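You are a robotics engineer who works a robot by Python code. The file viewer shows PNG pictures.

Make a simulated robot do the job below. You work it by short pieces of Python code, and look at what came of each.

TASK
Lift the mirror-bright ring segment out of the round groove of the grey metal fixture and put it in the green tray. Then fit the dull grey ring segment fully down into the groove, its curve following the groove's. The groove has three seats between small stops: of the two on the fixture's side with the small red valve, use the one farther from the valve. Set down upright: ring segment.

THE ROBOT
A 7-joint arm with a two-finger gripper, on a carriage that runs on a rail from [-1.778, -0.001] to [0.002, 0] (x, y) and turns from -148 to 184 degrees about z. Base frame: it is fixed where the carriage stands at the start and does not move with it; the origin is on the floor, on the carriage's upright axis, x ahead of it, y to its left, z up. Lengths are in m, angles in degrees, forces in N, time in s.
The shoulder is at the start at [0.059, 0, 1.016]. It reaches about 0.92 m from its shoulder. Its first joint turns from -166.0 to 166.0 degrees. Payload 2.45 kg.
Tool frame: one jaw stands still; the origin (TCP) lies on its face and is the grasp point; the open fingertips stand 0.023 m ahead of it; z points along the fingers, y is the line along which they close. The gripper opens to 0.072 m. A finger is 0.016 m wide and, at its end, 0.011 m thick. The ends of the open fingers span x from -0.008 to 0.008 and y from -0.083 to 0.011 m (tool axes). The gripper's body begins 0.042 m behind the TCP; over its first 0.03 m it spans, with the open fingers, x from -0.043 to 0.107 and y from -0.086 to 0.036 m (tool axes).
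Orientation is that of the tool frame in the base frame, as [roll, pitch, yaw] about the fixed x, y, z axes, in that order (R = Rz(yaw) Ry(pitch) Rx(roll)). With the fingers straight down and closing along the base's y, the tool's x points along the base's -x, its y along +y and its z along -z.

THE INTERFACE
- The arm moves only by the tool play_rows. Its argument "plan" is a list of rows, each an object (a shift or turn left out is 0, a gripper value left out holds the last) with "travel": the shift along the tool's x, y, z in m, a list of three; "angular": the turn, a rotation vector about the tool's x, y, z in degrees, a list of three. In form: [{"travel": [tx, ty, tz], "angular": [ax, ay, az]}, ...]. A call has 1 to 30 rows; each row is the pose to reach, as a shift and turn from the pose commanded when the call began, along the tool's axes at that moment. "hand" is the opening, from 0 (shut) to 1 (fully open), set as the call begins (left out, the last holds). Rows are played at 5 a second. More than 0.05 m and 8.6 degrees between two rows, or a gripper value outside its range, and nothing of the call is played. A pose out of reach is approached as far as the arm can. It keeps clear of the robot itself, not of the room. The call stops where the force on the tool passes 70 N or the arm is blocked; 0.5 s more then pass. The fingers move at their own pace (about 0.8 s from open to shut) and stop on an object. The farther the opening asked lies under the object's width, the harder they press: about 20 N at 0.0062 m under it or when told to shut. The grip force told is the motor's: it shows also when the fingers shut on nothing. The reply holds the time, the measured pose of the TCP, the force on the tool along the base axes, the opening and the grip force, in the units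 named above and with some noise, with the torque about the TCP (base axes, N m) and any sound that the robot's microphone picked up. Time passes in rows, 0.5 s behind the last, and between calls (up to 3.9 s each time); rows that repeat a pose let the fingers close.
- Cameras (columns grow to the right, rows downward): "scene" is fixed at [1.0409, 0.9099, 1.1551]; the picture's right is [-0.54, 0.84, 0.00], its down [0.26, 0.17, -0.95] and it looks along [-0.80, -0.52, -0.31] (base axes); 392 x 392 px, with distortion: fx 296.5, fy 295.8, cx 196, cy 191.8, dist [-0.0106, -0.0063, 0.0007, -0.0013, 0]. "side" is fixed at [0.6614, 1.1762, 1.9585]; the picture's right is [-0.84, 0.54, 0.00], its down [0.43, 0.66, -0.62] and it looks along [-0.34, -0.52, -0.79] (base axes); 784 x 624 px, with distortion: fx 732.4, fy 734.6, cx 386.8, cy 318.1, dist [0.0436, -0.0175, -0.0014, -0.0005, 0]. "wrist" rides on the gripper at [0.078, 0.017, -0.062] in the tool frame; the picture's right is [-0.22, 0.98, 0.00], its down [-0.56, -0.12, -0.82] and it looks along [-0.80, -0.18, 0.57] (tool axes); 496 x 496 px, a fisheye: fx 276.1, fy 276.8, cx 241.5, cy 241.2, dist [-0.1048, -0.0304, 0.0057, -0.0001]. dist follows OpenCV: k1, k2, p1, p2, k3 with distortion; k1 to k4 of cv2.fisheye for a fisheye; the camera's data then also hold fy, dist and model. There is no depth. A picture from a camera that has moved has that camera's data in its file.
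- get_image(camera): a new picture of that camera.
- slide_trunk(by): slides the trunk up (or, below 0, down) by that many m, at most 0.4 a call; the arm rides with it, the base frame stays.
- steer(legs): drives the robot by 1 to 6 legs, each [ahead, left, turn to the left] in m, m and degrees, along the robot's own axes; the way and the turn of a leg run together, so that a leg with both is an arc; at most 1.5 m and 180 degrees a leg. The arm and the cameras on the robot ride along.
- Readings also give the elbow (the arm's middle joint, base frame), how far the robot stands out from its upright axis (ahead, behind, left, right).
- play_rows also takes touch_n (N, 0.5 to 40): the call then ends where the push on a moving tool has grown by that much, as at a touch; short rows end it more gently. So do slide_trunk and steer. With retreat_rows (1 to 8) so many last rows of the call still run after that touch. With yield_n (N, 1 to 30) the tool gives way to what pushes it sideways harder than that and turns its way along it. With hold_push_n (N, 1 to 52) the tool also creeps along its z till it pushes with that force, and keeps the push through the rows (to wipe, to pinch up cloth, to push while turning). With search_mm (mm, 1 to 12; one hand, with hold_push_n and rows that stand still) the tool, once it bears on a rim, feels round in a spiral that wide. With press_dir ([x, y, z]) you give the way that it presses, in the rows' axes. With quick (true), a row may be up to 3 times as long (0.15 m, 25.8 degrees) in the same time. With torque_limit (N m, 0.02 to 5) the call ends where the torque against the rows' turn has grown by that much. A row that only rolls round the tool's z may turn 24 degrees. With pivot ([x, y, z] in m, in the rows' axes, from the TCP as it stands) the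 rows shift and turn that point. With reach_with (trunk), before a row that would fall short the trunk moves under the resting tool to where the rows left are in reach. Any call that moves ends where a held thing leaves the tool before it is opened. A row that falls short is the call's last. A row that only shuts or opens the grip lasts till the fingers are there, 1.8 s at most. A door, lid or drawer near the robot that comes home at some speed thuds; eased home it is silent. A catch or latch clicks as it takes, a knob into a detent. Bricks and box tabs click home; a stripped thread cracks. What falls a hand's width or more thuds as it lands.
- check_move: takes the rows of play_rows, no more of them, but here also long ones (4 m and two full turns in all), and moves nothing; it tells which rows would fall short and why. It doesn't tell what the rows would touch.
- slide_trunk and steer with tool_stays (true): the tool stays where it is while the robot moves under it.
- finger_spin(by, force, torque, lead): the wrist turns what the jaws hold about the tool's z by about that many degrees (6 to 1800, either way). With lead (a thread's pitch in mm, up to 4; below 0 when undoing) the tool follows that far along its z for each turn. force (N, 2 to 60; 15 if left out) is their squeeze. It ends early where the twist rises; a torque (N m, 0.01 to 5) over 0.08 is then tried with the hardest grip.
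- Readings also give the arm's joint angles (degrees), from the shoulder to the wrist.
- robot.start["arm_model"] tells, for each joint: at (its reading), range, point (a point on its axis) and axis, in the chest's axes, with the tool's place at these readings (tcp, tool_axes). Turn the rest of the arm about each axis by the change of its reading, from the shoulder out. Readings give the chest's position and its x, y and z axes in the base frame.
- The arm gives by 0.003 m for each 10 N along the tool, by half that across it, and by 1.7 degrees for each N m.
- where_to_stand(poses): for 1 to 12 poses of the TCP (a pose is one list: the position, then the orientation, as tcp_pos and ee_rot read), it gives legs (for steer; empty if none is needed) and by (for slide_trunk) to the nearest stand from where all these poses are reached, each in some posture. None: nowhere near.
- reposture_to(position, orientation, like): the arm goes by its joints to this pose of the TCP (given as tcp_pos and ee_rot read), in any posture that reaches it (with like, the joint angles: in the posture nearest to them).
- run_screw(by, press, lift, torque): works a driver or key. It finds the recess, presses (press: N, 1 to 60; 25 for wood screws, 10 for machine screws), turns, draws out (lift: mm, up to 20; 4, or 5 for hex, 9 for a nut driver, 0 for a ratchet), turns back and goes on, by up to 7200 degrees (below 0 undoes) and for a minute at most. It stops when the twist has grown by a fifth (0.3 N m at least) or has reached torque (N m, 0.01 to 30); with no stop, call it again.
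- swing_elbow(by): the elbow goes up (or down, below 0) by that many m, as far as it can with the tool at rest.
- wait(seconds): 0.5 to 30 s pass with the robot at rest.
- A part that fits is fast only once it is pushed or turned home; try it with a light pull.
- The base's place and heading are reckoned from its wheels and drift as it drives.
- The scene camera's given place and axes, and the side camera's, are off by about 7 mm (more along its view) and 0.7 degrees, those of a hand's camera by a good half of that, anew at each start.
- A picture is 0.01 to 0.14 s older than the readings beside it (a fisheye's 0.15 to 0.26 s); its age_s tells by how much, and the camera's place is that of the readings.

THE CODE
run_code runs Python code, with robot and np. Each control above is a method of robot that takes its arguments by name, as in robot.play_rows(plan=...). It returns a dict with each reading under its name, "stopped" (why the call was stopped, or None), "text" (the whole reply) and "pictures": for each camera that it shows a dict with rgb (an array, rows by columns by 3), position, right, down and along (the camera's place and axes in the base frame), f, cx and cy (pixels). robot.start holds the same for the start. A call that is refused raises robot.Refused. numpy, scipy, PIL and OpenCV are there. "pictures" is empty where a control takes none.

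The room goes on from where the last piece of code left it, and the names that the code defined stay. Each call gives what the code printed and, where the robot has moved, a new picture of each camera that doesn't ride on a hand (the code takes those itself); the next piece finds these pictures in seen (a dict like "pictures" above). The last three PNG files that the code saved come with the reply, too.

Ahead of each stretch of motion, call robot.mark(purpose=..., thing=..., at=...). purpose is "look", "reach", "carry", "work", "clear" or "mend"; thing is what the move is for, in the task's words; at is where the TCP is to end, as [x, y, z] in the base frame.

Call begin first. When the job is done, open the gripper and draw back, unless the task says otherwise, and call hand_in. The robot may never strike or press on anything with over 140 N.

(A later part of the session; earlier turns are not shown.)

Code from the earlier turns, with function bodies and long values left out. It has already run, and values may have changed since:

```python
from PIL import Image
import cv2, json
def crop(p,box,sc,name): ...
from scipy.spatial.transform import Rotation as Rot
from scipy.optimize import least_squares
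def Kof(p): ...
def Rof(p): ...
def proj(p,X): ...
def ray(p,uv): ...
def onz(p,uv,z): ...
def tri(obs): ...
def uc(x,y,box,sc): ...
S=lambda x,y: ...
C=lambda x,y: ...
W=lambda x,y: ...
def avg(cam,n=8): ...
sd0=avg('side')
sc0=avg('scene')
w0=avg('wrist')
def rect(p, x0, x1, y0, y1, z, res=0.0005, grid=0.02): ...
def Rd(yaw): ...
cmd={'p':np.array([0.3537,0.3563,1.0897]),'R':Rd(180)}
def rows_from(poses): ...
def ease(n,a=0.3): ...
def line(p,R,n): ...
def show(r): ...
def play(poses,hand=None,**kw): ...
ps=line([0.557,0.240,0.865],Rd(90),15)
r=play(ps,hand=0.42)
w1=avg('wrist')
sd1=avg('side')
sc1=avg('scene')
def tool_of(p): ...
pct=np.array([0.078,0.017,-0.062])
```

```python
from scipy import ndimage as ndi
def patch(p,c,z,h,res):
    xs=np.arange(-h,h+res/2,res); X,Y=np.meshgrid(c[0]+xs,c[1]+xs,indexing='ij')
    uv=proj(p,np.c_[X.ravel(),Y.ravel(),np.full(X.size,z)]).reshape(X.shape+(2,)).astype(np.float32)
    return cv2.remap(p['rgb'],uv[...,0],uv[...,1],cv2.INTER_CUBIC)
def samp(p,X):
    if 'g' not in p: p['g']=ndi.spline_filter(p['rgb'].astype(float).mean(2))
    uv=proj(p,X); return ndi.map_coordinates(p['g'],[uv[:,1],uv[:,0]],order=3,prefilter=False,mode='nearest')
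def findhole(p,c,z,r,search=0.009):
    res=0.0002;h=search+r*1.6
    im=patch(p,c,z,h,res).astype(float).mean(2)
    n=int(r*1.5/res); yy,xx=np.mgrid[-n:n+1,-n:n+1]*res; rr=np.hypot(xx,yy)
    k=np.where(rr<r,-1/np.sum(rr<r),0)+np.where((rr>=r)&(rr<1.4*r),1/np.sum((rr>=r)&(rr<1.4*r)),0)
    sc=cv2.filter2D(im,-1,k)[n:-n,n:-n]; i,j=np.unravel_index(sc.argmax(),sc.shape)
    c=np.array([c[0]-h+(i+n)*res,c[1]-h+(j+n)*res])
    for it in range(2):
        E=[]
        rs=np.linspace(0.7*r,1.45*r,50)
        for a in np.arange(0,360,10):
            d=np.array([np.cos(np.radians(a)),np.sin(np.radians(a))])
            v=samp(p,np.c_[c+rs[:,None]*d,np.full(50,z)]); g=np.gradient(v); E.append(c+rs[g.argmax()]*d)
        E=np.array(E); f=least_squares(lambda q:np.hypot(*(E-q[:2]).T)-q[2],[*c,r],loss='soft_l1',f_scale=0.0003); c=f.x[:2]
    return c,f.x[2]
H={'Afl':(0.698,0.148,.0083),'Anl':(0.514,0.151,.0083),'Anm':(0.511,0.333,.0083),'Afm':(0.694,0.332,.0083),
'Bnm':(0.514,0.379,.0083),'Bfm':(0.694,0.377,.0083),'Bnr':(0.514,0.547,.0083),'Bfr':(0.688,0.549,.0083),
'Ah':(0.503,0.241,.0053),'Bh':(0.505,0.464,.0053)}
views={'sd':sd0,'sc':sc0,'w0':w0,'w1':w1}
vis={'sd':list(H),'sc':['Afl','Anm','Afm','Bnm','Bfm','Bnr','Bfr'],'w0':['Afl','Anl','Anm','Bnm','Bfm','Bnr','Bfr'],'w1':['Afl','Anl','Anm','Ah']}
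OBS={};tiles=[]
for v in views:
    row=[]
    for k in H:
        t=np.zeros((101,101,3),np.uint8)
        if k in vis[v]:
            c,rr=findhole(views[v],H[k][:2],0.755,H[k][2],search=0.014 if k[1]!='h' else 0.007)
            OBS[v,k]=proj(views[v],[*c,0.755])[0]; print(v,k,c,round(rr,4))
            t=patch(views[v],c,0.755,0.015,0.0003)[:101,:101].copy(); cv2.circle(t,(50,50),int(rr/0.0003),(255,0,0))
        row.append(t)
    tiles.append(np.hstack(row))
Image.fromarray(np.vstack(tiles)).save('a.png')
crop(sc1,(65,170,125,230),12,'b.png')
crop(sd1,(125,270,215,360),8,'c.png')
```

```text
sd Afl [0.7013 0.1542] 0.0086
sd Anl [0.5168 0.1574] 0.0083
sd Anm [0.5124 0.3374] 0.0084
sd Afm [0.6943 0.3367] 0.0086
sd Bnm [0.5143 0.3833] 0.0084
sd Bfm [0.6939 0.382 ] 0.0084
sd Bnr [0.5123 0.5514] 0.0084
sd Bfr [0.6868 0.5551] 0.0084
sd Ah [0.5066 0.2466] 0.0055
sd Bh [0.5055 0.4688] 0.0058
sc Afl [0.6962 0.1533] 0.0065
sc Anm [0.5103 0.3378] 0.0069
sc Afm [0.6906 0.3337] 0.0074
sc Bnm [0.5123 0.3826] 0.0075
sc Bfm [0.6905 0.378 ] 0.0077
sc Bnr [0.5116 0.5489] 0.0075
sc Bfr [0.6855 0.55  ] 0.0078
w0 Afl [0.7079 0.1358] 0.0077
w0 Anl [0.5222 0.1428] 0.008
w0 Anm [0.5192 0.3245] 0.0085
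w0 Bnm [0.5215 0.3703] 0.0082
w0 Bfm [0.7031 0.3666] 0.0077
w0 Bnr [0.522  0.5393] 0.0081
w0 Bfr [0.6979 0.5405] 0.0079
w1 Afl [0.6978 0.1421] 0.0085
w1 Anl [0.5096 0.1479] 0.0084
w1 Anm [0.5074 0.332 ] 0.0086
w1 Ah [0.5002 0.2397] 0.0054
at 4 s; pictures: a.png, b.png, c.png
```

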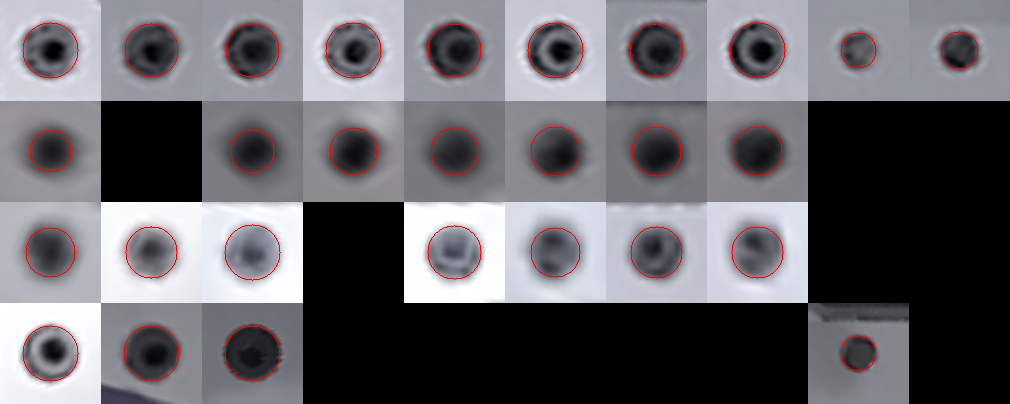

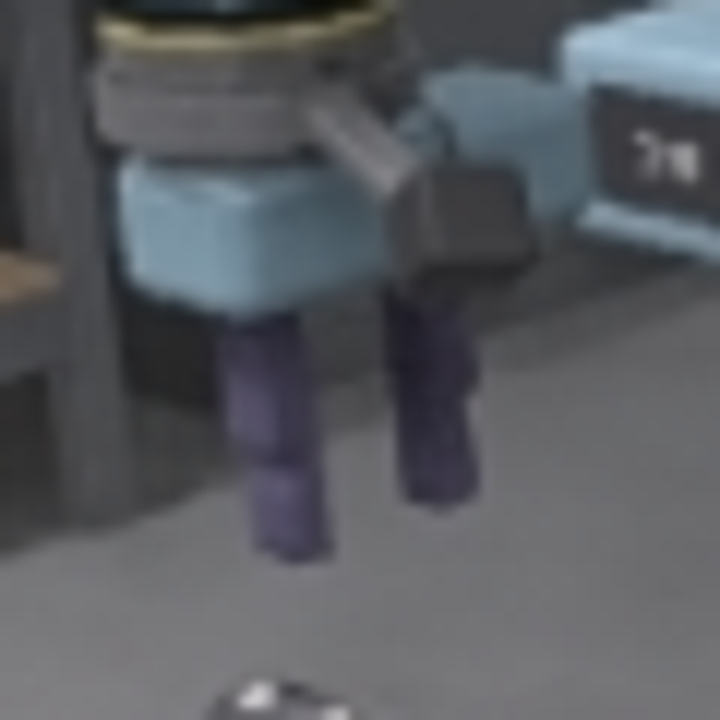

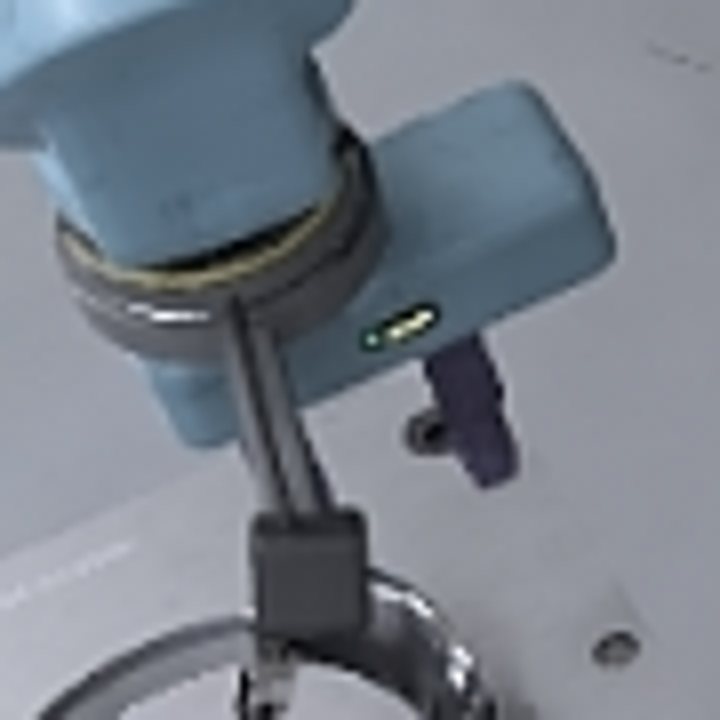

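```python
Rct=np.array([[-0.2166,0.9763,0],[-0.56,-0.1242,-0.8192],[-0.7997,-0.1774,0.5736]]);u,_,vt=np.linalg.svd(Rct);Rct=u@vt
pct=np.array([0.078,0.0172,-0.062])
def setcam(p,pos,Rm):
    q=dict(p);q['position']=np.array(pos);q['right'],q['down'],q['along']=Rm;return q
def fixcam(p,e): return setcam(p,p['position']+e[:3],Rof(p)@Rot.from_rotvec(e[3:]).as_matrix().T)
def wcam(p,tp,Rt,e):
    return setcam(p,tp+Rt@(pct+e[:3]),Rct@Rot.from_rotvec(e[3:]).as_matrix().T@Rt.T)
def est_tool(w,rd,c=None):
    p,R=tool_of(w); ps=[p,np.array(rd['tcp_pos'])]
    if c is not None: ps+= [np.array(c)]*2
    Rm=Rot.from_matrix([R,Rot.from_euler('xyz',rd['ee_rot'],degrees=True).as_matrix()]).mean().as_matrix()
    return np.mean(ps,0),Rm
TP={'w0':est_tool(w0,robot.start),'w1':est_tool(w1,w1['rd'],cmd['p'])}
print(TP)
FO=[([0.008,0,0.023],uc(641,73,(100,160),5)),([0.008,-0.0302,0.023],uc(296,146,(100,160),5)),([-0.008,-0.0302,0.023],uc(357,249,(100,160),5)),
([0.008,-0.072,0.023],uc(253,225,(30,150),4)),([-0.008,-0.072,0.023],uc(308,293,(30,150),4))]
tc=wcam(w0,np.zeros(3),np.eye(3),np.zeros(6))
for X,uv in FO: print(proj(tc,X)[0]-uv)
EX=[('sc','w1',[0,0.005,0.023],uc(293,556,(65,170),12)),('sc','w1',[0,-0.0352,0.023],uc(440,503,(65,170),12)),('sd','w1',[0.007,-0.035,0.023],uc(498,485,(125,270),8))]
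names=list(H)
def unpack(x):
    d={'sd':x[:6],'sc':x[6:12],'he':x[12:18],'z':x[18],'P':dict(zip(names,x[19:19+2*len(names)].reshape(-1,2)))}
    o=19+2*len(names); d['dv']={k:x[o+6*i:o+6*i+6] for i,k in enumerate(TP)}
    cams={'sd':fixcam(sd0,d['sd']),'sc':fixcam(sc0,d['sc'])};T={}
    for k in TP:
        T[k]=(TP[k][0]+d['dv'][k][:3],Rot.from_rotvec(d['dv'][k][3:]).as_matrix()@TP[k][1]); cams[k]=wcam(views[k],*T[k],d['he'])
    d['cams']=cams;d['T']=T;return d
def res(x,fw=1.5):
    d=unpack(x);r=[]
    for (v,k),uv in OBS.items(): r+=list((proj(d['cams'][v],[*d['P'][k],d['z']])[0]-uv)/0.2)
    tc=wcam(w0,np.zeros(3),np.eye(3),d['he'])
    for X,uv in FO: r+=list((proj(tc,X)[0]-uv)/fw)
    for c,v,X,uv in EX: r+=list((proj(d['cams'][c],d['T'][v][0]+d['T'][v][1]@X)[0]-uv)/0.8)
    for k,(a,b) in {'sd':(.007,.7),'sc':(.007,.7),'he':(.003,.4)}.items(): r+=list(d[k][:3]/a)+list(d[k][3:]/np.radians(b))
    for k in TP: r+=list(d['dv'][k][:3]/0.0005)+list(d['dv'][k][3:]/np.radians(0.07))
    return np.array(r)
def solve(fw=1.5):
    x0=np.r_[np.zeros(18),0.755,np.array([H[k][:2] for k in names]).ravel(),np.zeros(6*len(TP))]
    f=least_squares(res,x0,x_scale=0.001,args=(fw,)); d=unpack(f.x); sg=np.sqrt(np.diag(np.linalg.inv(f.jac.T@f.jac)))
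    print('cost',f.cost,'z',d['z'],sg[18]); 
    for k in('sd','sc','he'): print(k,d[k][:3],np.degrees(d[k][3:]))
    print(d['P'],sg[19:21]); print('centre',np.mean([d['P'][k] for k in('Afl','Anl','Anm','Afm')],0)); print(np.round(f.fun,1))
    return d
BA=solve(100);BA=solve()
```

```text
{'w0': (array([0.3537, 0.3559, 1.0904]), array([[-1.    ,  0.0015,  0.0001],
       [ 0.0015,  1.    , -0.0003],
       [-0.0001, -0.0003, -1.    ]])), 'w1': (array([0.5568, 0.2398, 0.8649]), array([[-0.0015,  1.    ,  0.0019],
       [ 1.    ,  0.0015,  0.0036],
       [ 0.0036,  0.0019, -1.    ]]))}
[ 9.6439 -3.5476]
[10.5645 -4.6414]
[11.5066 -1.5305]
[ 6.2116 -3.0856]
[ 7.4878 -1.0573]
cost 5.772898837009234 z 0.7599802317875572 0.0014482046239076487
sd [ 0.0018 -0.0075 -0.0011] [-0.0555 -0.2215 -0.386 ]
sc [0.0015 0.0026 0.0019] [-0.2831  0.0954  0.3642]
he [ 0.001   0.0048 -0.0017] [-0.1897  0.1933 -0.365 ]
{'Afl': array([0.7007, 0.1494]), 'Anl': array([0.5173, 0.1546]), 'Anm': array([0.5139, 0.3338]), 'Afm': array([0.6949, 0.3316]), 'Bnm': array([0.516 , 0.3793]), 'Bfm': array([0.6949, 0.3767]), 'Bnr': array([0.5154, 0.5468]), 'Bfr': array([0.6891, 0.549 ]), 'Ah': array([0.5075, 0.2437]), 'Bh': array([0.508 , 0.4647])} [0.0011 0.0014]
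centre [0.6067 0.2424]
[-0.1 -0.2 -0.4  0.3  0.3 -0.3  0.3  0.1  0.1 -0.4  0.1  0.2 -0.3 -0.1 -0.4  0.   0.3  0.3  0.   0.   0.1 -0.1 -0.3 -0.2 -0.3  0.   0.  -0.   0.1
  0.5  0.1  0.2  0.1 -0.3  0.6  0.5 -0.2 -0.5 -0.3  0.1  0.2  0.3 -0.4 -0.1  0.1 -0.3  0.2 -0.3 -0.2  0.2 -0.   0.  -0.1 -0.4  0.1  0.1 -0.  -0.
  0.  -0.   0.  -0.   0.  -0.   0.  -0.   0.7 -0.3 -0.2 -0.2 -0.3  0.   0.3 -1.1 -0.2 -0.1 -0.3 -0.6  0.2  0.4  0.3 -0.4  0.1  0.5  0.3  1.6 -0.6
 -0.5  0.5 -0.9 -0.2  0.2 -0.1  0.   0.2  0.5  0.1 -0.1  0.1 -0.1 -0.  -0.4]
cost 9.540972682665759 z 0.7591989710782444 0.0009141695136883503
sd [ 0.0017 -0.0083 -0.002 ] [-0.0324 -0.2104 -0.3711]
sc [0.0012 0.0024 0.0009] [-0.2816  0.1069  0.3725]
he [ 0.0008  0.0046 -0.0007] [-0.1992  0.192  -0.3939]
{'Afl': array([0.7006, 0.1495]), 'Anl': array([0.5173, 0.1546]), 'Anm': array([0.5138, 0.3337]), 'Afm': array([0.6948, 0.3315]), 'Bnm': array([0.5159, 0.3792]), 'Bfm': array([0.6947, 0.3766]), 'Bnr': array([0.5153, 0.5466]), 'Bfr': array([0.689 , 0.5488]), 'Ah': array([0.5075, 0.2437]), 'Bh': array([0.5079, 0.4645])} [0.001  0.0012]
centre [0.6066 0.2423]
[-0.  -0.2 -0.4  0.4  0.3 -0.3  0.3  0.1  0.1 -0.4  0.1  0.2 -0.3 -0.1 -0.4  0.   0.3  0.4 -0.   0.   0.2 -0.  -0.4 -0.2 -0.3  0.  -0.   0.   0.1
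  0.5  0.1  0.2  0.1 -0.3  0.6  0.5 -0.1 -0.5 -0.4  0.1  0.2  0.3 -0.4 -0.1  0.1 -0.3  0.2 -0.2 -0.1  0.2 -0.   0.1 -0.1 -0.4  0.1  0.1 -1.7 -0.1
  0.5 -0.9  1.3  0.7 -0.1 -0.4  0.6  0.7  0.7 -0.6 -0.2 -0.5 -0.4 -0.2  0.2 -1.2 -0.3 -0.  -0.3 -0.5  0.2  0.3  0.1 -0.4  0.2  0.5  0.3  1.5 -0.2
 -0.5  0.5 -1.  -0.3  0.1 -0.2 -0.   0.2  0.4  0.2 -0.   0.2 -0.1 -0.1 -0.4]
at 4 s; pictures: none, as the robot has not moved
```

```python
Z=BA['z'];cams=BA['cams']
Image.fromarray(rect(cams['w1'],0.52,0.70,0.15,0.33,Z,res=0.0002,grid=0.01)).save('a.png')
def edgefit(p,c,r,z,angs,sign,w=0.002):
    E=[];rs=np.linspace(r-w,r+w,81)
    for a in angs:
        d=np.array([np.cos(np.radians(a)),np.sin(np.radians(a))])
        v=samp(p,np.c_[np.array(c)+rs[:,None]*d,np.full(81,z)]); g=np.gradient(v)*sign if sign else abs(np.gradient(v)); E.append(np.array(c)+rs[g.argmax()]*d)
    return np.array(E)
c=np.array([0.6066,0.2423])
Ei=edgefit(cams['w1'],c,0.0505,Z,list(range(70,108,4))+list(range(135,228,4)),-1)
Eo=edgefit(cams['w1'],c,0.066,Z,list(range(255,345,4))+list(range(10,40,4)),1)
f=least_squares(lambda q:np.r_[np.hypot(*(Ei-q[:2]).T)-q[2],np.hypot(*(Eo-q[:2]).T)-q[3]],[*c,.05,.066],loss='soft_l1',f_scale=0.0002);print(f.x,f.fun.std())
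crop(w0,(285,140,365,195),12,'b.png')
a=Image.fromarray(sd0['rgb']).crop((170,422,230,492)).resize((600,700),Image.BICUBIC);b=Image.fromarray(sc0['rgb']).crop((110,230,170,300)).resize((600,700),Image.BICUBIC)
Image.fromarray(np.hstack([a,b])).save('c.png')
```

```text
[0.606  0.2431 0.0503 0.0661] 0.00022104097333667302
at 4 s; pictures: a.png, b.png, c.png
```

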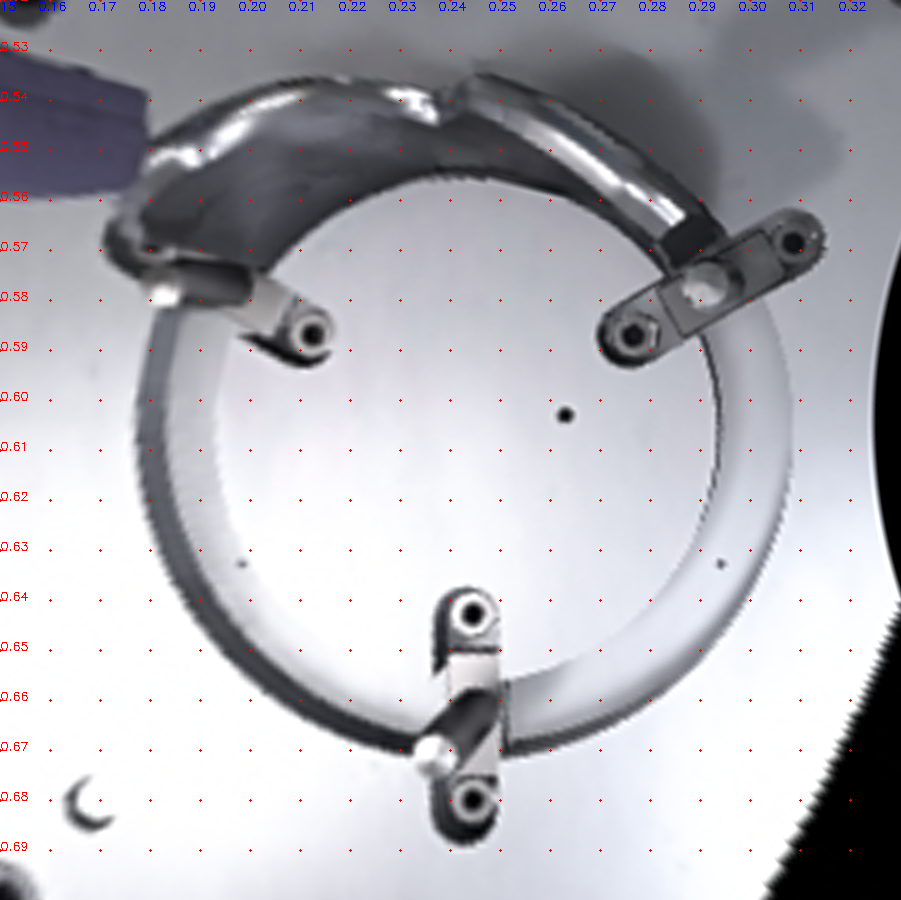

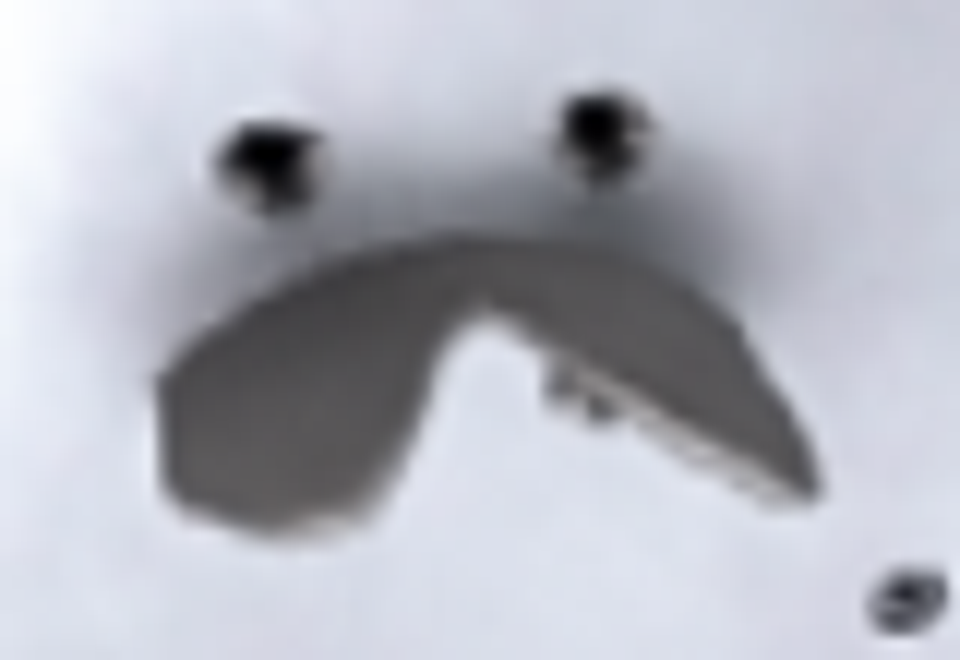

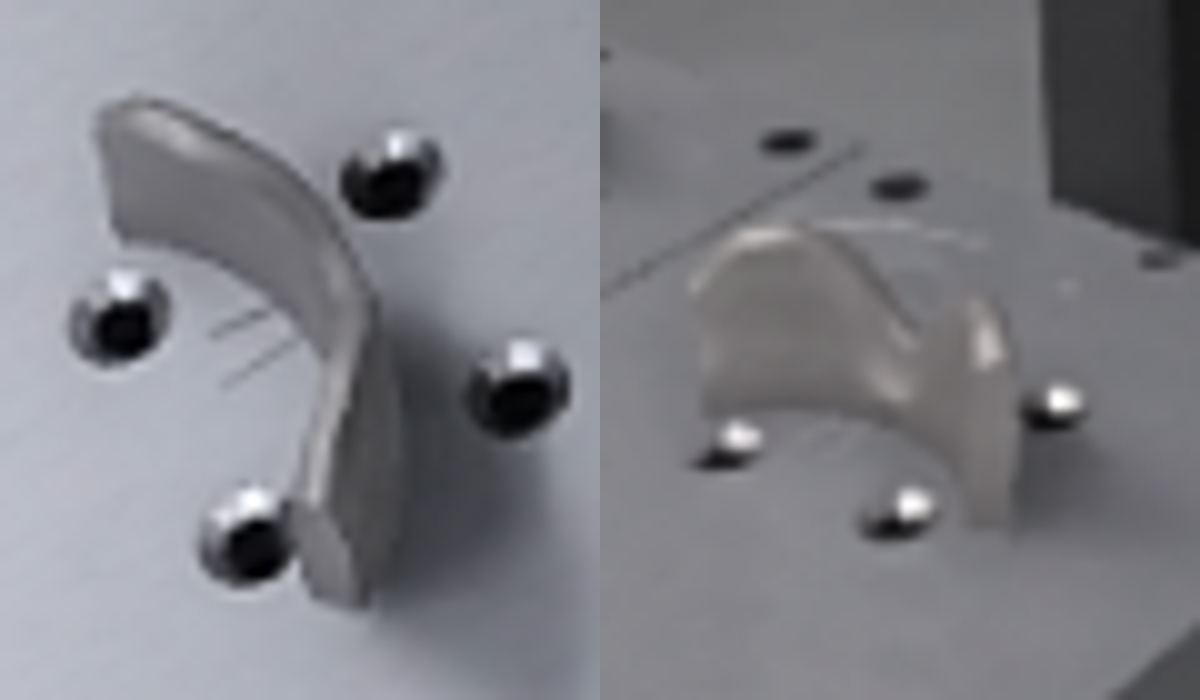

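```python
G=np.array([0.606,0.2429])
b0=lambda x,y:uc(x,y,(285,140),12); s0=lambda x,y:uc(x,y,(170,422),10); c0=lambda x,y:uc(x-600,y,(110,230),10)
outer=np.array([onz(cams['w0'],b0(*u),Z) for u in [(157,378),(240,315),(350,260),(460,235),(560,240),(660,268),(740,328)]]+[onz(cams['sd'],s0(366,604),Z)])
inner=np.array([onz(cams['sd'],s0(*u),Z) for u in [(120,240),(180,250),(240,280),(290,320),(313,598)]]+[onz(cams['sc'],c0(*u),Z) for u in [(705,415),(800,408),(900,435)]])
print(outer,inner)
f=least_squares(lambda q:np.r_[np.hypot(*(inner[:,:2]-q[:2]).T)-q[2],np.hypot(*(outer[:,:2]-q[:2]).T)-q[3]],[.65,.46,.054,.064]);print(f.x,f.fun)
D0=f.x[:2]
for P in (outer,inner): print(np.degrees(np.arctan2(*(P[:,:2]-D0).T[::-1]))%360)
def unwrap(p,c,r,a0,a1,z0,z1,res=0.00015):
    an=np.arange(np.radians(a0),np.radians(a1),res/0.058);zs=np.arange(z1,z0,-res)
    ZZ,A=np.meshgrid(zs,an,indexing='ij')
    uv=proj(p,np.c_[c[0]+r*np.cos(A.ravel()),c[1]+r*np.sin(A.ravel()),ZZ.ravel()]).reshape(A.shape+(2,)).astype(np.float32)
    im=cv2.remap(p['rgb'],uv[...,0],uv[...,1],cv2.INTER_CUBIC)
    for h in np.arange(-0.01,0.06,0.01):
        i=int((z1-Z-h)/res);cv2.putText(im,'%d'%round(h*1000),(0,i),0,0.4,(255,0,0))
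        for a in range(a0,a1,10):
            j=int(np.radians(a-a0)*0.058/res);cv2.circle(im,(j,i),1,(255,0,0),-1);cv2.putText(im,str(a),(j-10,10),0,0.4,(0,0,255))
    return im
Image.fromarray(np.vstack([unwrap(cams['w0'],D0,f.x[3]-0.002,110,250,Z-0.005,Z+0.055),unwrap(cams['sc'],D0,f.x[2]+0.003,110,250,Z-0.005,Z+0.055)])).save('a.png')
Image.fromarray(np.vstack([unwrap(cams['w0'],G,0.061,110,250,Z-0.005,Z+0.055),unwrap(cams['sc'],G,0.057,110,250,Z-0.005,Z+0.055),unwrap(cams['w1'],G,0.057,110,250,Z-0.005,Z+0.055)])).save('b.png')
```

```text
[[0.6189 0.4128 0.7592]
 [0.6077 0.427  0.7592]
 [0.5988 0.4452 0.7592]
 [0.5958 0.4632 0.7592]
 [0.5986 0.4798 0.7592]
 [0.6061 0.4968 0.7592]
 [0.6203 0.5113 0.7592]
 [0.6186 0.5098 0.7592]] [[0.626  0.4191 0.7592]
 [0.6177 0.427  0.7592]
 [0.6111 0.4387 0.7592]
 [0.6069 0.4511 0.7592]
 [0.6259 0.5036 0.7592]
 [0.6246 0.4192 0.7592]
 [0.61   0.4361 0.7592]
 [0.6054 0.4644 0.7592]]
[0.6597 0.4616 0.0544 0.0634] [-0.0002 -0.     -0.0007 -0.0006 -0.0005  0.0006  0.0014 -0.      0.0002 -0.001  -0.0004  0.0004  0.0002  0.0007 -0.     -0.0001]
[230.0919 213.6416 195.0472 178.5337 163.4248 146.6485 128.3605 130.4487]
[231.5598 219.4661 205.2511 191.2093 128.8207 230.4142 207.1461 177.0253]
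at 4 s; pictures: a.png, b.png
```

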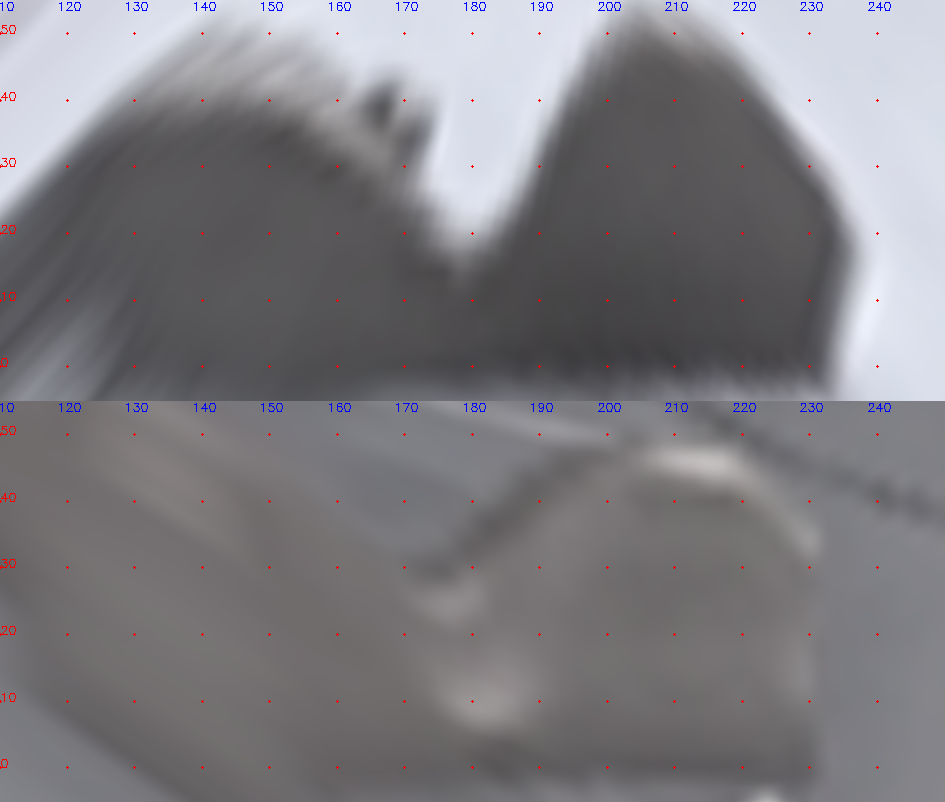

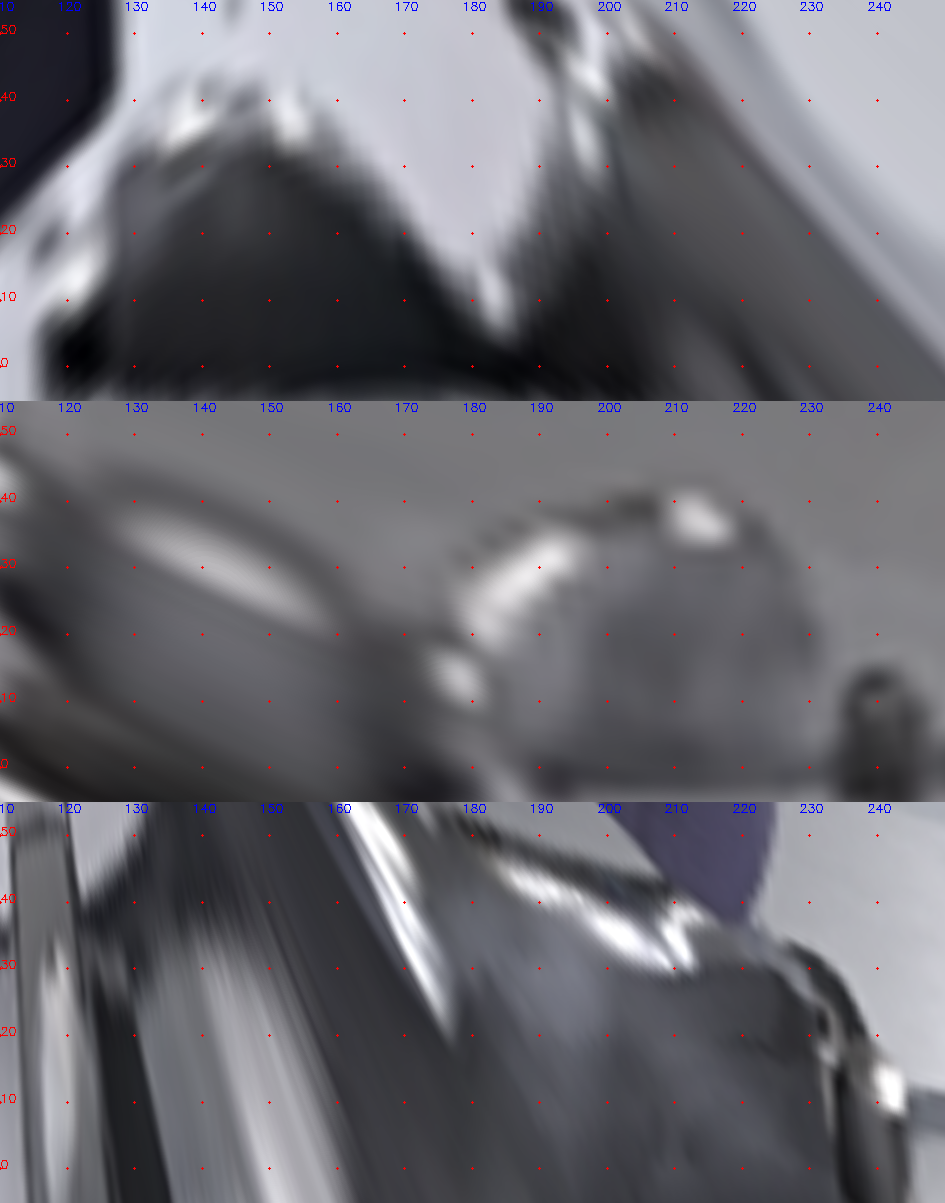

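```python
def U(a): return np.array([np.cos(np.radians(a)),np.sin(np.radians(a))])
def sm(t,a,b):
    x=np.clip((t-a)/(b-a),0,1); return x*x*(3-2*x)
def blend(p,R,n,xy=(0,1),z=(0,1),rot=(0,1)):
    rv=(cmd['R'].inv()*R).as_rotvec();d=np.array(p)-cmd['p'];out=[]
    for t in np.arange(1,n+1)/n:
        out.append((cmd['p']+d*np.array([sm(t,*xy),sm(t,*xy),sm(t,*z)]),cmd['R']*Rot.from_rotvec(rv*sm(t,*rot))))
    return out
GA=204
robot.mark(purpose='reach',thing='mirror-bright ring segment',at=[*(G+0.053*U(GA)),0.789])
ps=blend([*(G+0.0505*U(GA)),0.789],Rd(GA-90),12,xy=(0,.5),rot=(0,.5),z=(0,1))
r=play(ps)
w2=avg('wrist');w2['rd']=r;views['w2']=w2;T2=est_tool(w2,r,cmd['p'])
crop(w2,(0,0,496,496),2,'a.png')
c2=wcam(w2,*T2,BA['he'])
Image.fromarray(rect(c2,0.52,0.70,0.15,0.33,Z,res=0.0002,grid=0.01)).save('b.png')
```

```text
t: 6.3
tcp_pos: [0.5591, 0.2234, 0.7889]
ee_rot: [179.9, -0.1, 113.6]
wrist_force: [0.4, -0.8, -0.1]
ft_torque: [0.0, -0.01, 0.0]
finger_gap: 0.0302
gripper_force: 0.0
joint angles: [-31.6, 53.7, -11.4, 96.1, 8.3, 37.0, 66.4]
elbow: [0.3591, 0.1758, 1.2302]
joints allow a turn about the tool's z of: [170.0, -290.0]
trunk travel left (down, up): [-0.499, 0.091]
robot x, y, heading: [0.0013, -0.0011, 0.3]
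stands out: [0.616, 1.987, 0.328, 0.219]
chest position: [-0.0006, -0.0001, 1.0152]
chest axes: [[1.0, 0.0, 0.0], [0.0, 1.0, 0.0], [0.0, 0.0, 1.0]]
at 6 s; pictures: scene, side, a.png, b.png
```

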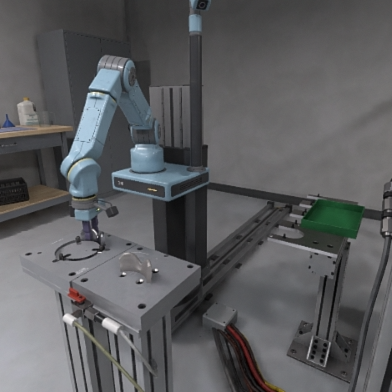

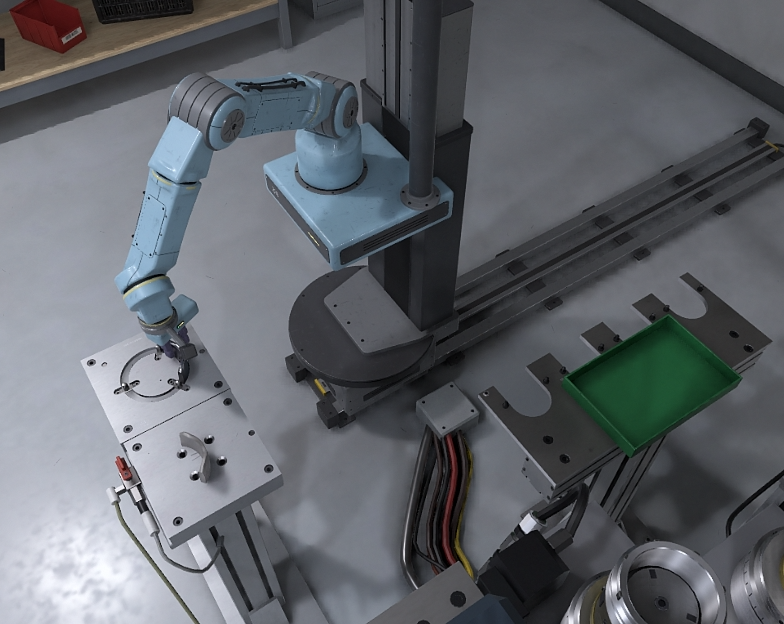

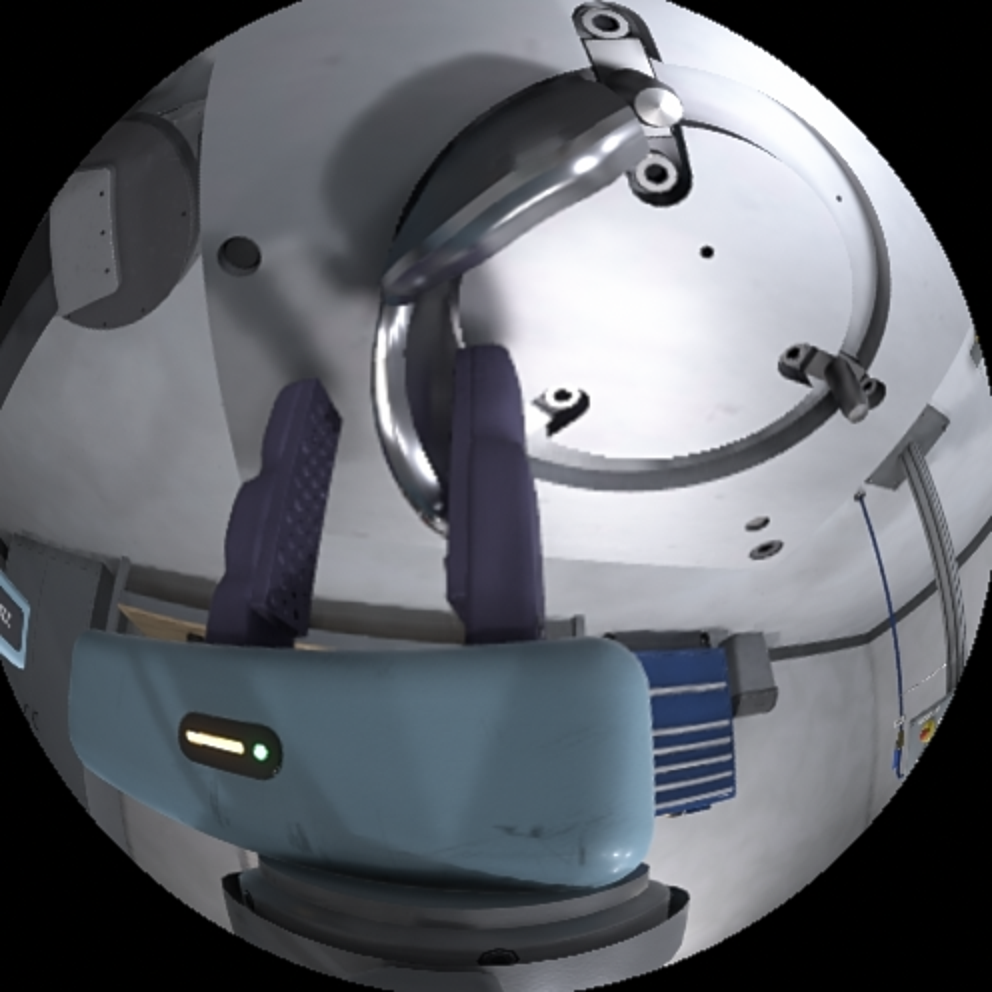

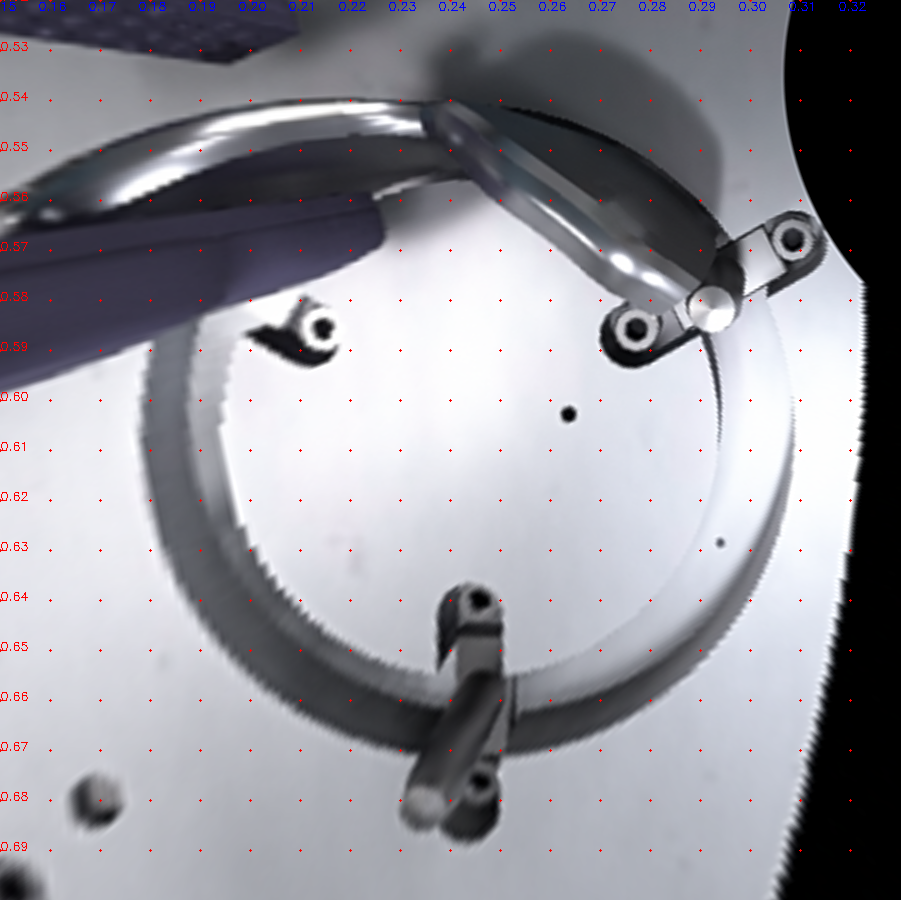

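```python
TP['w2']=T2
H['dot']=(0.603,0.263,0.0017);H['Ah2']=(0.6803,0.1688,0.0053);names=list(H)
cams['w2']=c2
for v,k in [('w1','dot'),('w2','dot'),('w2','Ah'),('w2','Afl'),('w2','Ah2')]:
    c,rr=findhole(cams[v],BA['P'].get(k,H[k][:2]),Z,H[k][2],search=0.003);print(v,k,c,rr);OBS[v,k]=proj(cams[v],[*c,Z])[0]
RP=lambda v,j,i:proj(cams[v],[0.52+i*0.0002,0.15+j*0.0002,Z])[0]
fl=(RP('w1',721,564),RP('w2',720.5,542.5));pin0=(RP('w1',432,755),RP('w2',425,804));pin1=(RP('w1',707,285),RP('w2',712,309))
BA=solve();cams=BA['cams'];Z=BA['z']
for o in (fl,pin0,pin1): print(tri([(cams['w1'],o[0]),(cams['w2'],o[1])]))
St=lambda x,y:uc(x,y,(470,260),3);Ct=lambda x,y:uc(x,y,(260,180),7)
for nm,a,b in [('c1',(281,352),(290,274)),('c2',(596,164),(408,134)),('c3',(818,353),(735,186)),('c4',(492,572),(680,352)),('c4b',(482,593),(669,412)),('scr1',(234,539),(388,437)),('scr2',(284,596),(490,462)),('pl',(257,674),(543,524)),('pl2',(908,243),(686,158)),('pl3',(25,405),(54,402))]:
    print(nm,*tri([(cams['sd'],St(*a)),(cams['sc'],Ct(*b))]))
for y in (150,180,204):
  for p in ([-0.20,0.73],[-0.25,0.76]):
    print(y,p,robot.where_to_stand(poses=[[*p,0.68,180,0,y],[*p,0.78,180,0,y]])['text'])
```

```text
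w1 dot [0.6029 0.2631] 0.0015325976579484044
w2 dot [0.6028 0.2637] 0.0015456815424741803
w2 Ah [0.5083 0.2444] 0.005332003817538909
w2 Afl [0.7    0.1505] 0.00808976765565747
w2 Ah2 [0.6802 0.1692] 0.005188551095067671
cost 10.915856842140487 z 0.7585938999258387 0.0007766720160856106
sd [ 0.001  -0.007  -0.0016] [-0.0472 -0.2265 -0.3299]
sc [0.0014 0.0036 0.0008] [-0.2818  0.0954  0.4138]
he [ 0.0008  0.0045 -0.0008] [-0.2033  0.2576 -0.4347]
{'Afl': array([0.701 , 0.1495]), 'Anl': array([0.5175, 0.1546]), 'Anm': array([0.5138, 0.3339]), 'Afm': array([0.695 , 0.3317]), 'Bnm': array([0.516 , 0.3794]), 'Bfm': array([0.6949, 0.3769]), 'Bnr': array([0.5152, 0.547 ]), 'Bfr': array([0.689 , 0.5493]), 'Ah': array([0.5076, 0.2437]), 'Bh': array([0.5079, 0.4648]), 'dot': array([0.6031, 0.2632]), 'Ah2': array([0.6812, 0.1682])} [0.0008 0.0011]
centre [0.6068 0.2424]
[-0.1 -0.3 -0.4  0.4  0.4 -0.3  0.3  0.1  0.1 -0.4  0.2  0.1 -0.2 -0.  -0.3  0.   0.2  0.4  0.   0.   0.1 -0.  -0.3 -0.2 -0.3  0.  -0.   0.   0.1
  0.5  0.1  0.3  0.1 -0.3  0.4  0.7  0.  -0.6 -0.3 -0.   0.2  0.3 -0.4  0.   0.  -0.3  0.2 -0.1 -0.3  0.4 -0.   0.2  0.  -0.4  0.5 -0.  -0.3 -0.3
  0.1  0.3 -0.3 -0.   0.1 -0.4  0.  -0.  -1.7 -0.1  0.5 -0.9  1.3  0.7 -0.1 -0.4  0.5  0.6  0.7 -0.6 -0.2 -0.6 -0.5 -0.3  0.1 -1.  -0.2 -0.1 -0.3
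 -0.5  0.2  0.5  0.1 -0.4  0.1  0.6  0.3  1.5 -0.3 -0.5  0.6 -1.1 -0.2  0.1 -0.1 -0.   0.   0.3  0.5  0.1 -0.6 -0.3 -0.3 -0.5 -0.4 -0.2  0.6  0.3
  0.3  0.2]
(array([0.6354, 0.2933, 0.7513]), [array([-0., -0.]), array([-0.,  0.])])
(array([0.6648, 0.2427, 0.7705]), [array([ 0. , -0.5]), array([-0.3,  0.5])])
(array([0.5773, 0.2937, 0.7714]), [array([-0. , -0.1]), array([-0. ,  0.2])])
c1 [-0.0947  0.664   0.6957] [array([0., 0.]), array([-0., -0.])]
c2 [-0.3973  0.6645  0.6925] [array([0.1, 0.2]), array([-0.1, -0. ])]
c3 [-0.3983  0.8633  0.6944] [array([0.2, 0.3]), array([-0.1, -0.1])]
c4 [-0.0928  0.8634  0.698 ] [array([-0.1, -0.1]), array([0.1, 0. ])]
c4b [-0.0984  0.8625  0.6613] [array([0.1, 0.2]), array([-0.1, -0.1])]
scr1 [0.0092 0.7444 0.6603] [array([-0., -0.]), array([0., 0.])]
scr2 [0.0096 0.7936 0.6602] [array([-0., -0.]), array([0., 0.])]
pl [0.0604 0.8258 0.6597] [array([0.1, 0.2]), array([-0.1, -0.1])]
pl2 [-0.5589  0.8248  0.6573] [array([0.1, 0.1]), array([-0., -0.])]
pl3 [0.0605 0.585  0.6586] [array([-0.1, -0.1]), array([0.1, 0. ])]
150 [-0.2, 0.73] legs: [[-0.1507, -0.0001, 0.0], [0.0, 0.0, 60.0]]
by: -0.1
150 [-0.25, 0.76] legs: None
by: None
180 [-0.2, 0.73] legs: [[-0.1507, -0.0001, 0.0], [0.0, 0.0, 60.0]]
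by: -0.1
180 [-0.25, 0.76] legs: None
by: None
204 [-0.2, 0.73] legs: [[-0.1507, -0.0001, 0.0], [0.0, 0.0, 60.0]]
by: -0.1
204 [-0.25, 0.76] legs: None
by: None
at 6 s; pictures: scene, side
```

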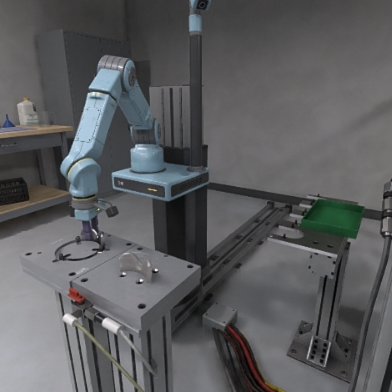

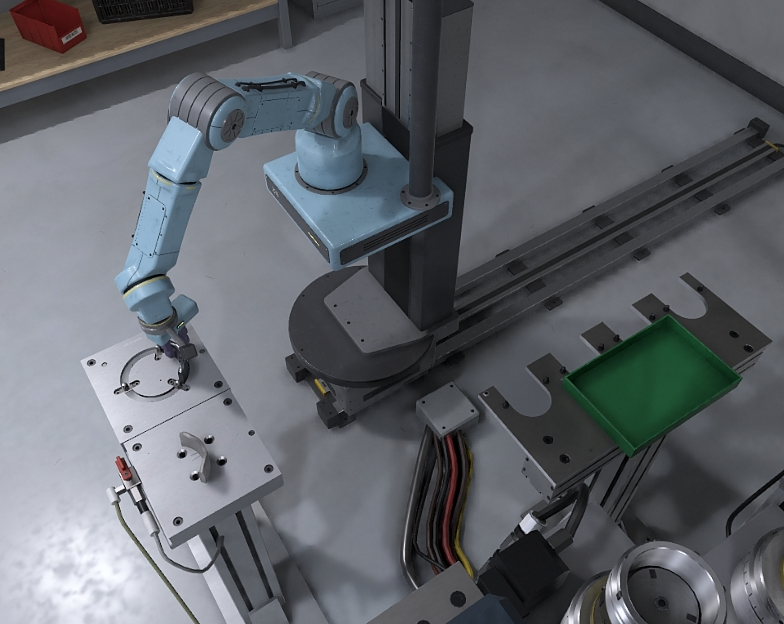

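```python
pg=np.r_[G+0.053*U(GA),0.789]
ps=[((cmd['p']+pg)/2,Rd(GA-90))]+[(pg,Rd(GA-90))]*4
r=play(ps,hand=0.0)
w3=avg('wrist');w3['rd']=r;T3=est_tool(w3,r,cmd['p'])
crop(w3,(0,0,496,496),2,'a.png')
```

```text
t: 7.4
tcp_pos: [0.5579, 0.223, 0.7896]
ee_rot: [179.9, -0.1, 114.4]
wrist_force: [-0.3, -0.1, -0.4]
mean force: [0.0, 0.45, 0.58]
ft_torque: [0.02, -0.03, 0.02]
finger_gap: 0.012
gripper_force: 20.3
joint angles: [-31.5, 53.5, -11.2, 96.5, 8.2, 36.6, 66.0]
elbow: [0.3598, 0.1773, 1.2278]
joints allow a turn about the tool's z of: [170.0, -290.0]
trunk travel left (down, up): [-0.499, 0.091]
robot x, y, heading: [0.0012, -0.0011, 0.3]
stands out: [0.615, 1.987, 0.328, 0.219]
chest position: [-0.0006, -0.0001, 1.0151]
chest axes: [[1.0, 0.0, -0.0001], [0.0, 1.0, -0.0001], [0.0001, 0.0001, 1.0]]
at 7 s; pictures: scene, side, a.png
```

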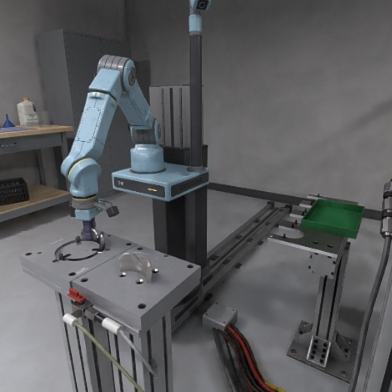

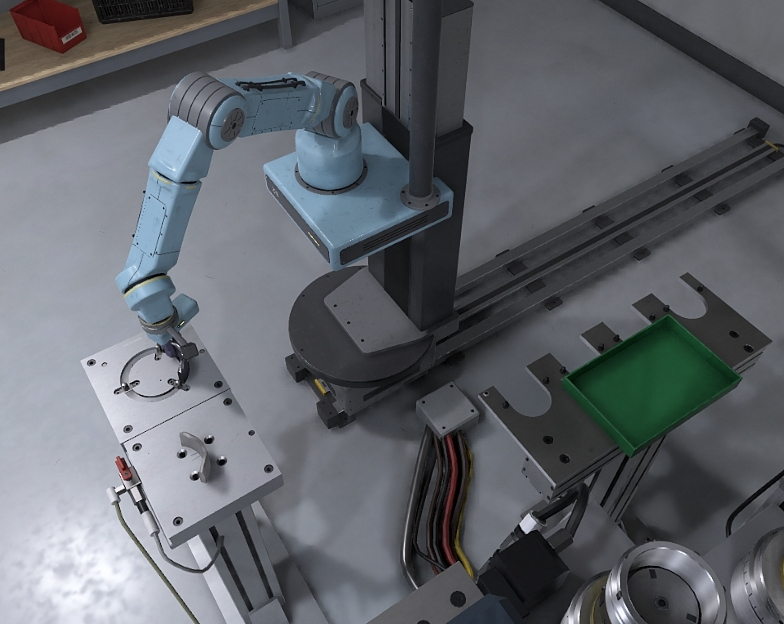

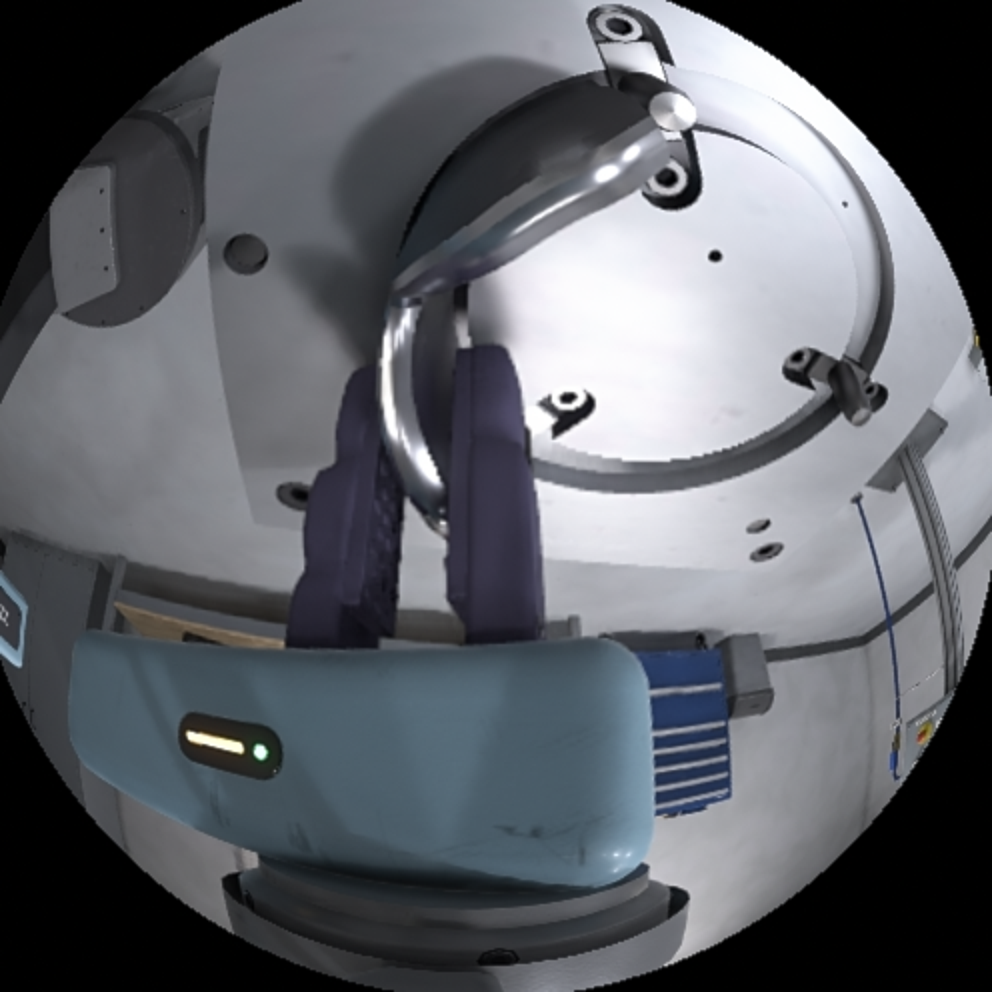

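```python
robot.mark(purpose='carry',thing='mirror-bright ring segment',at=[-0.18,0.73,0.701])
r=play(blend([*pg[:2],0.86],Rd(GA-90),8))
w4=avg('wrist');w4['rd']=r;T4=est_tool(w4,r,cmd['p'])
crop(w4,(0,0,496,496),2,'a.png')
```

```text
t: 9.4
tcp_pos: [0.5584, 0.2212, 0.8608]
ee_rot: [179.9, 0.0, 114.3]
wrist_force: [-0.1, -1.0, -3.1]
ft_torque: [-0.09, -0.01, -0.03]
finger_gap: 0.012
gripper_force: 20.4
joint angles: [-33.2, 46.0, -13.8, 96.9, 4.1, 45.2, 65.0]
elbow: [0.3292, 0.1671, 1.2734]
joints allow a turn about the tool's z of: [200.0, -290.0]
trunk travel left (down, up): [-0.499, 0.091]
robot x, y, heading: [0.0013, -0.0011, 0.3]
stands out: [0.615, 1.987, 0.327, 0.218]
chest position: [-0.0006, -0.0001, 1.0151]
chest axes: [[1.0, 0.0, -0.0001], [0.0, 1.0, -0.0001], [0.0001, 0.0001, 1.0]]
at 9 s; pictures: scene, side, a.png
```

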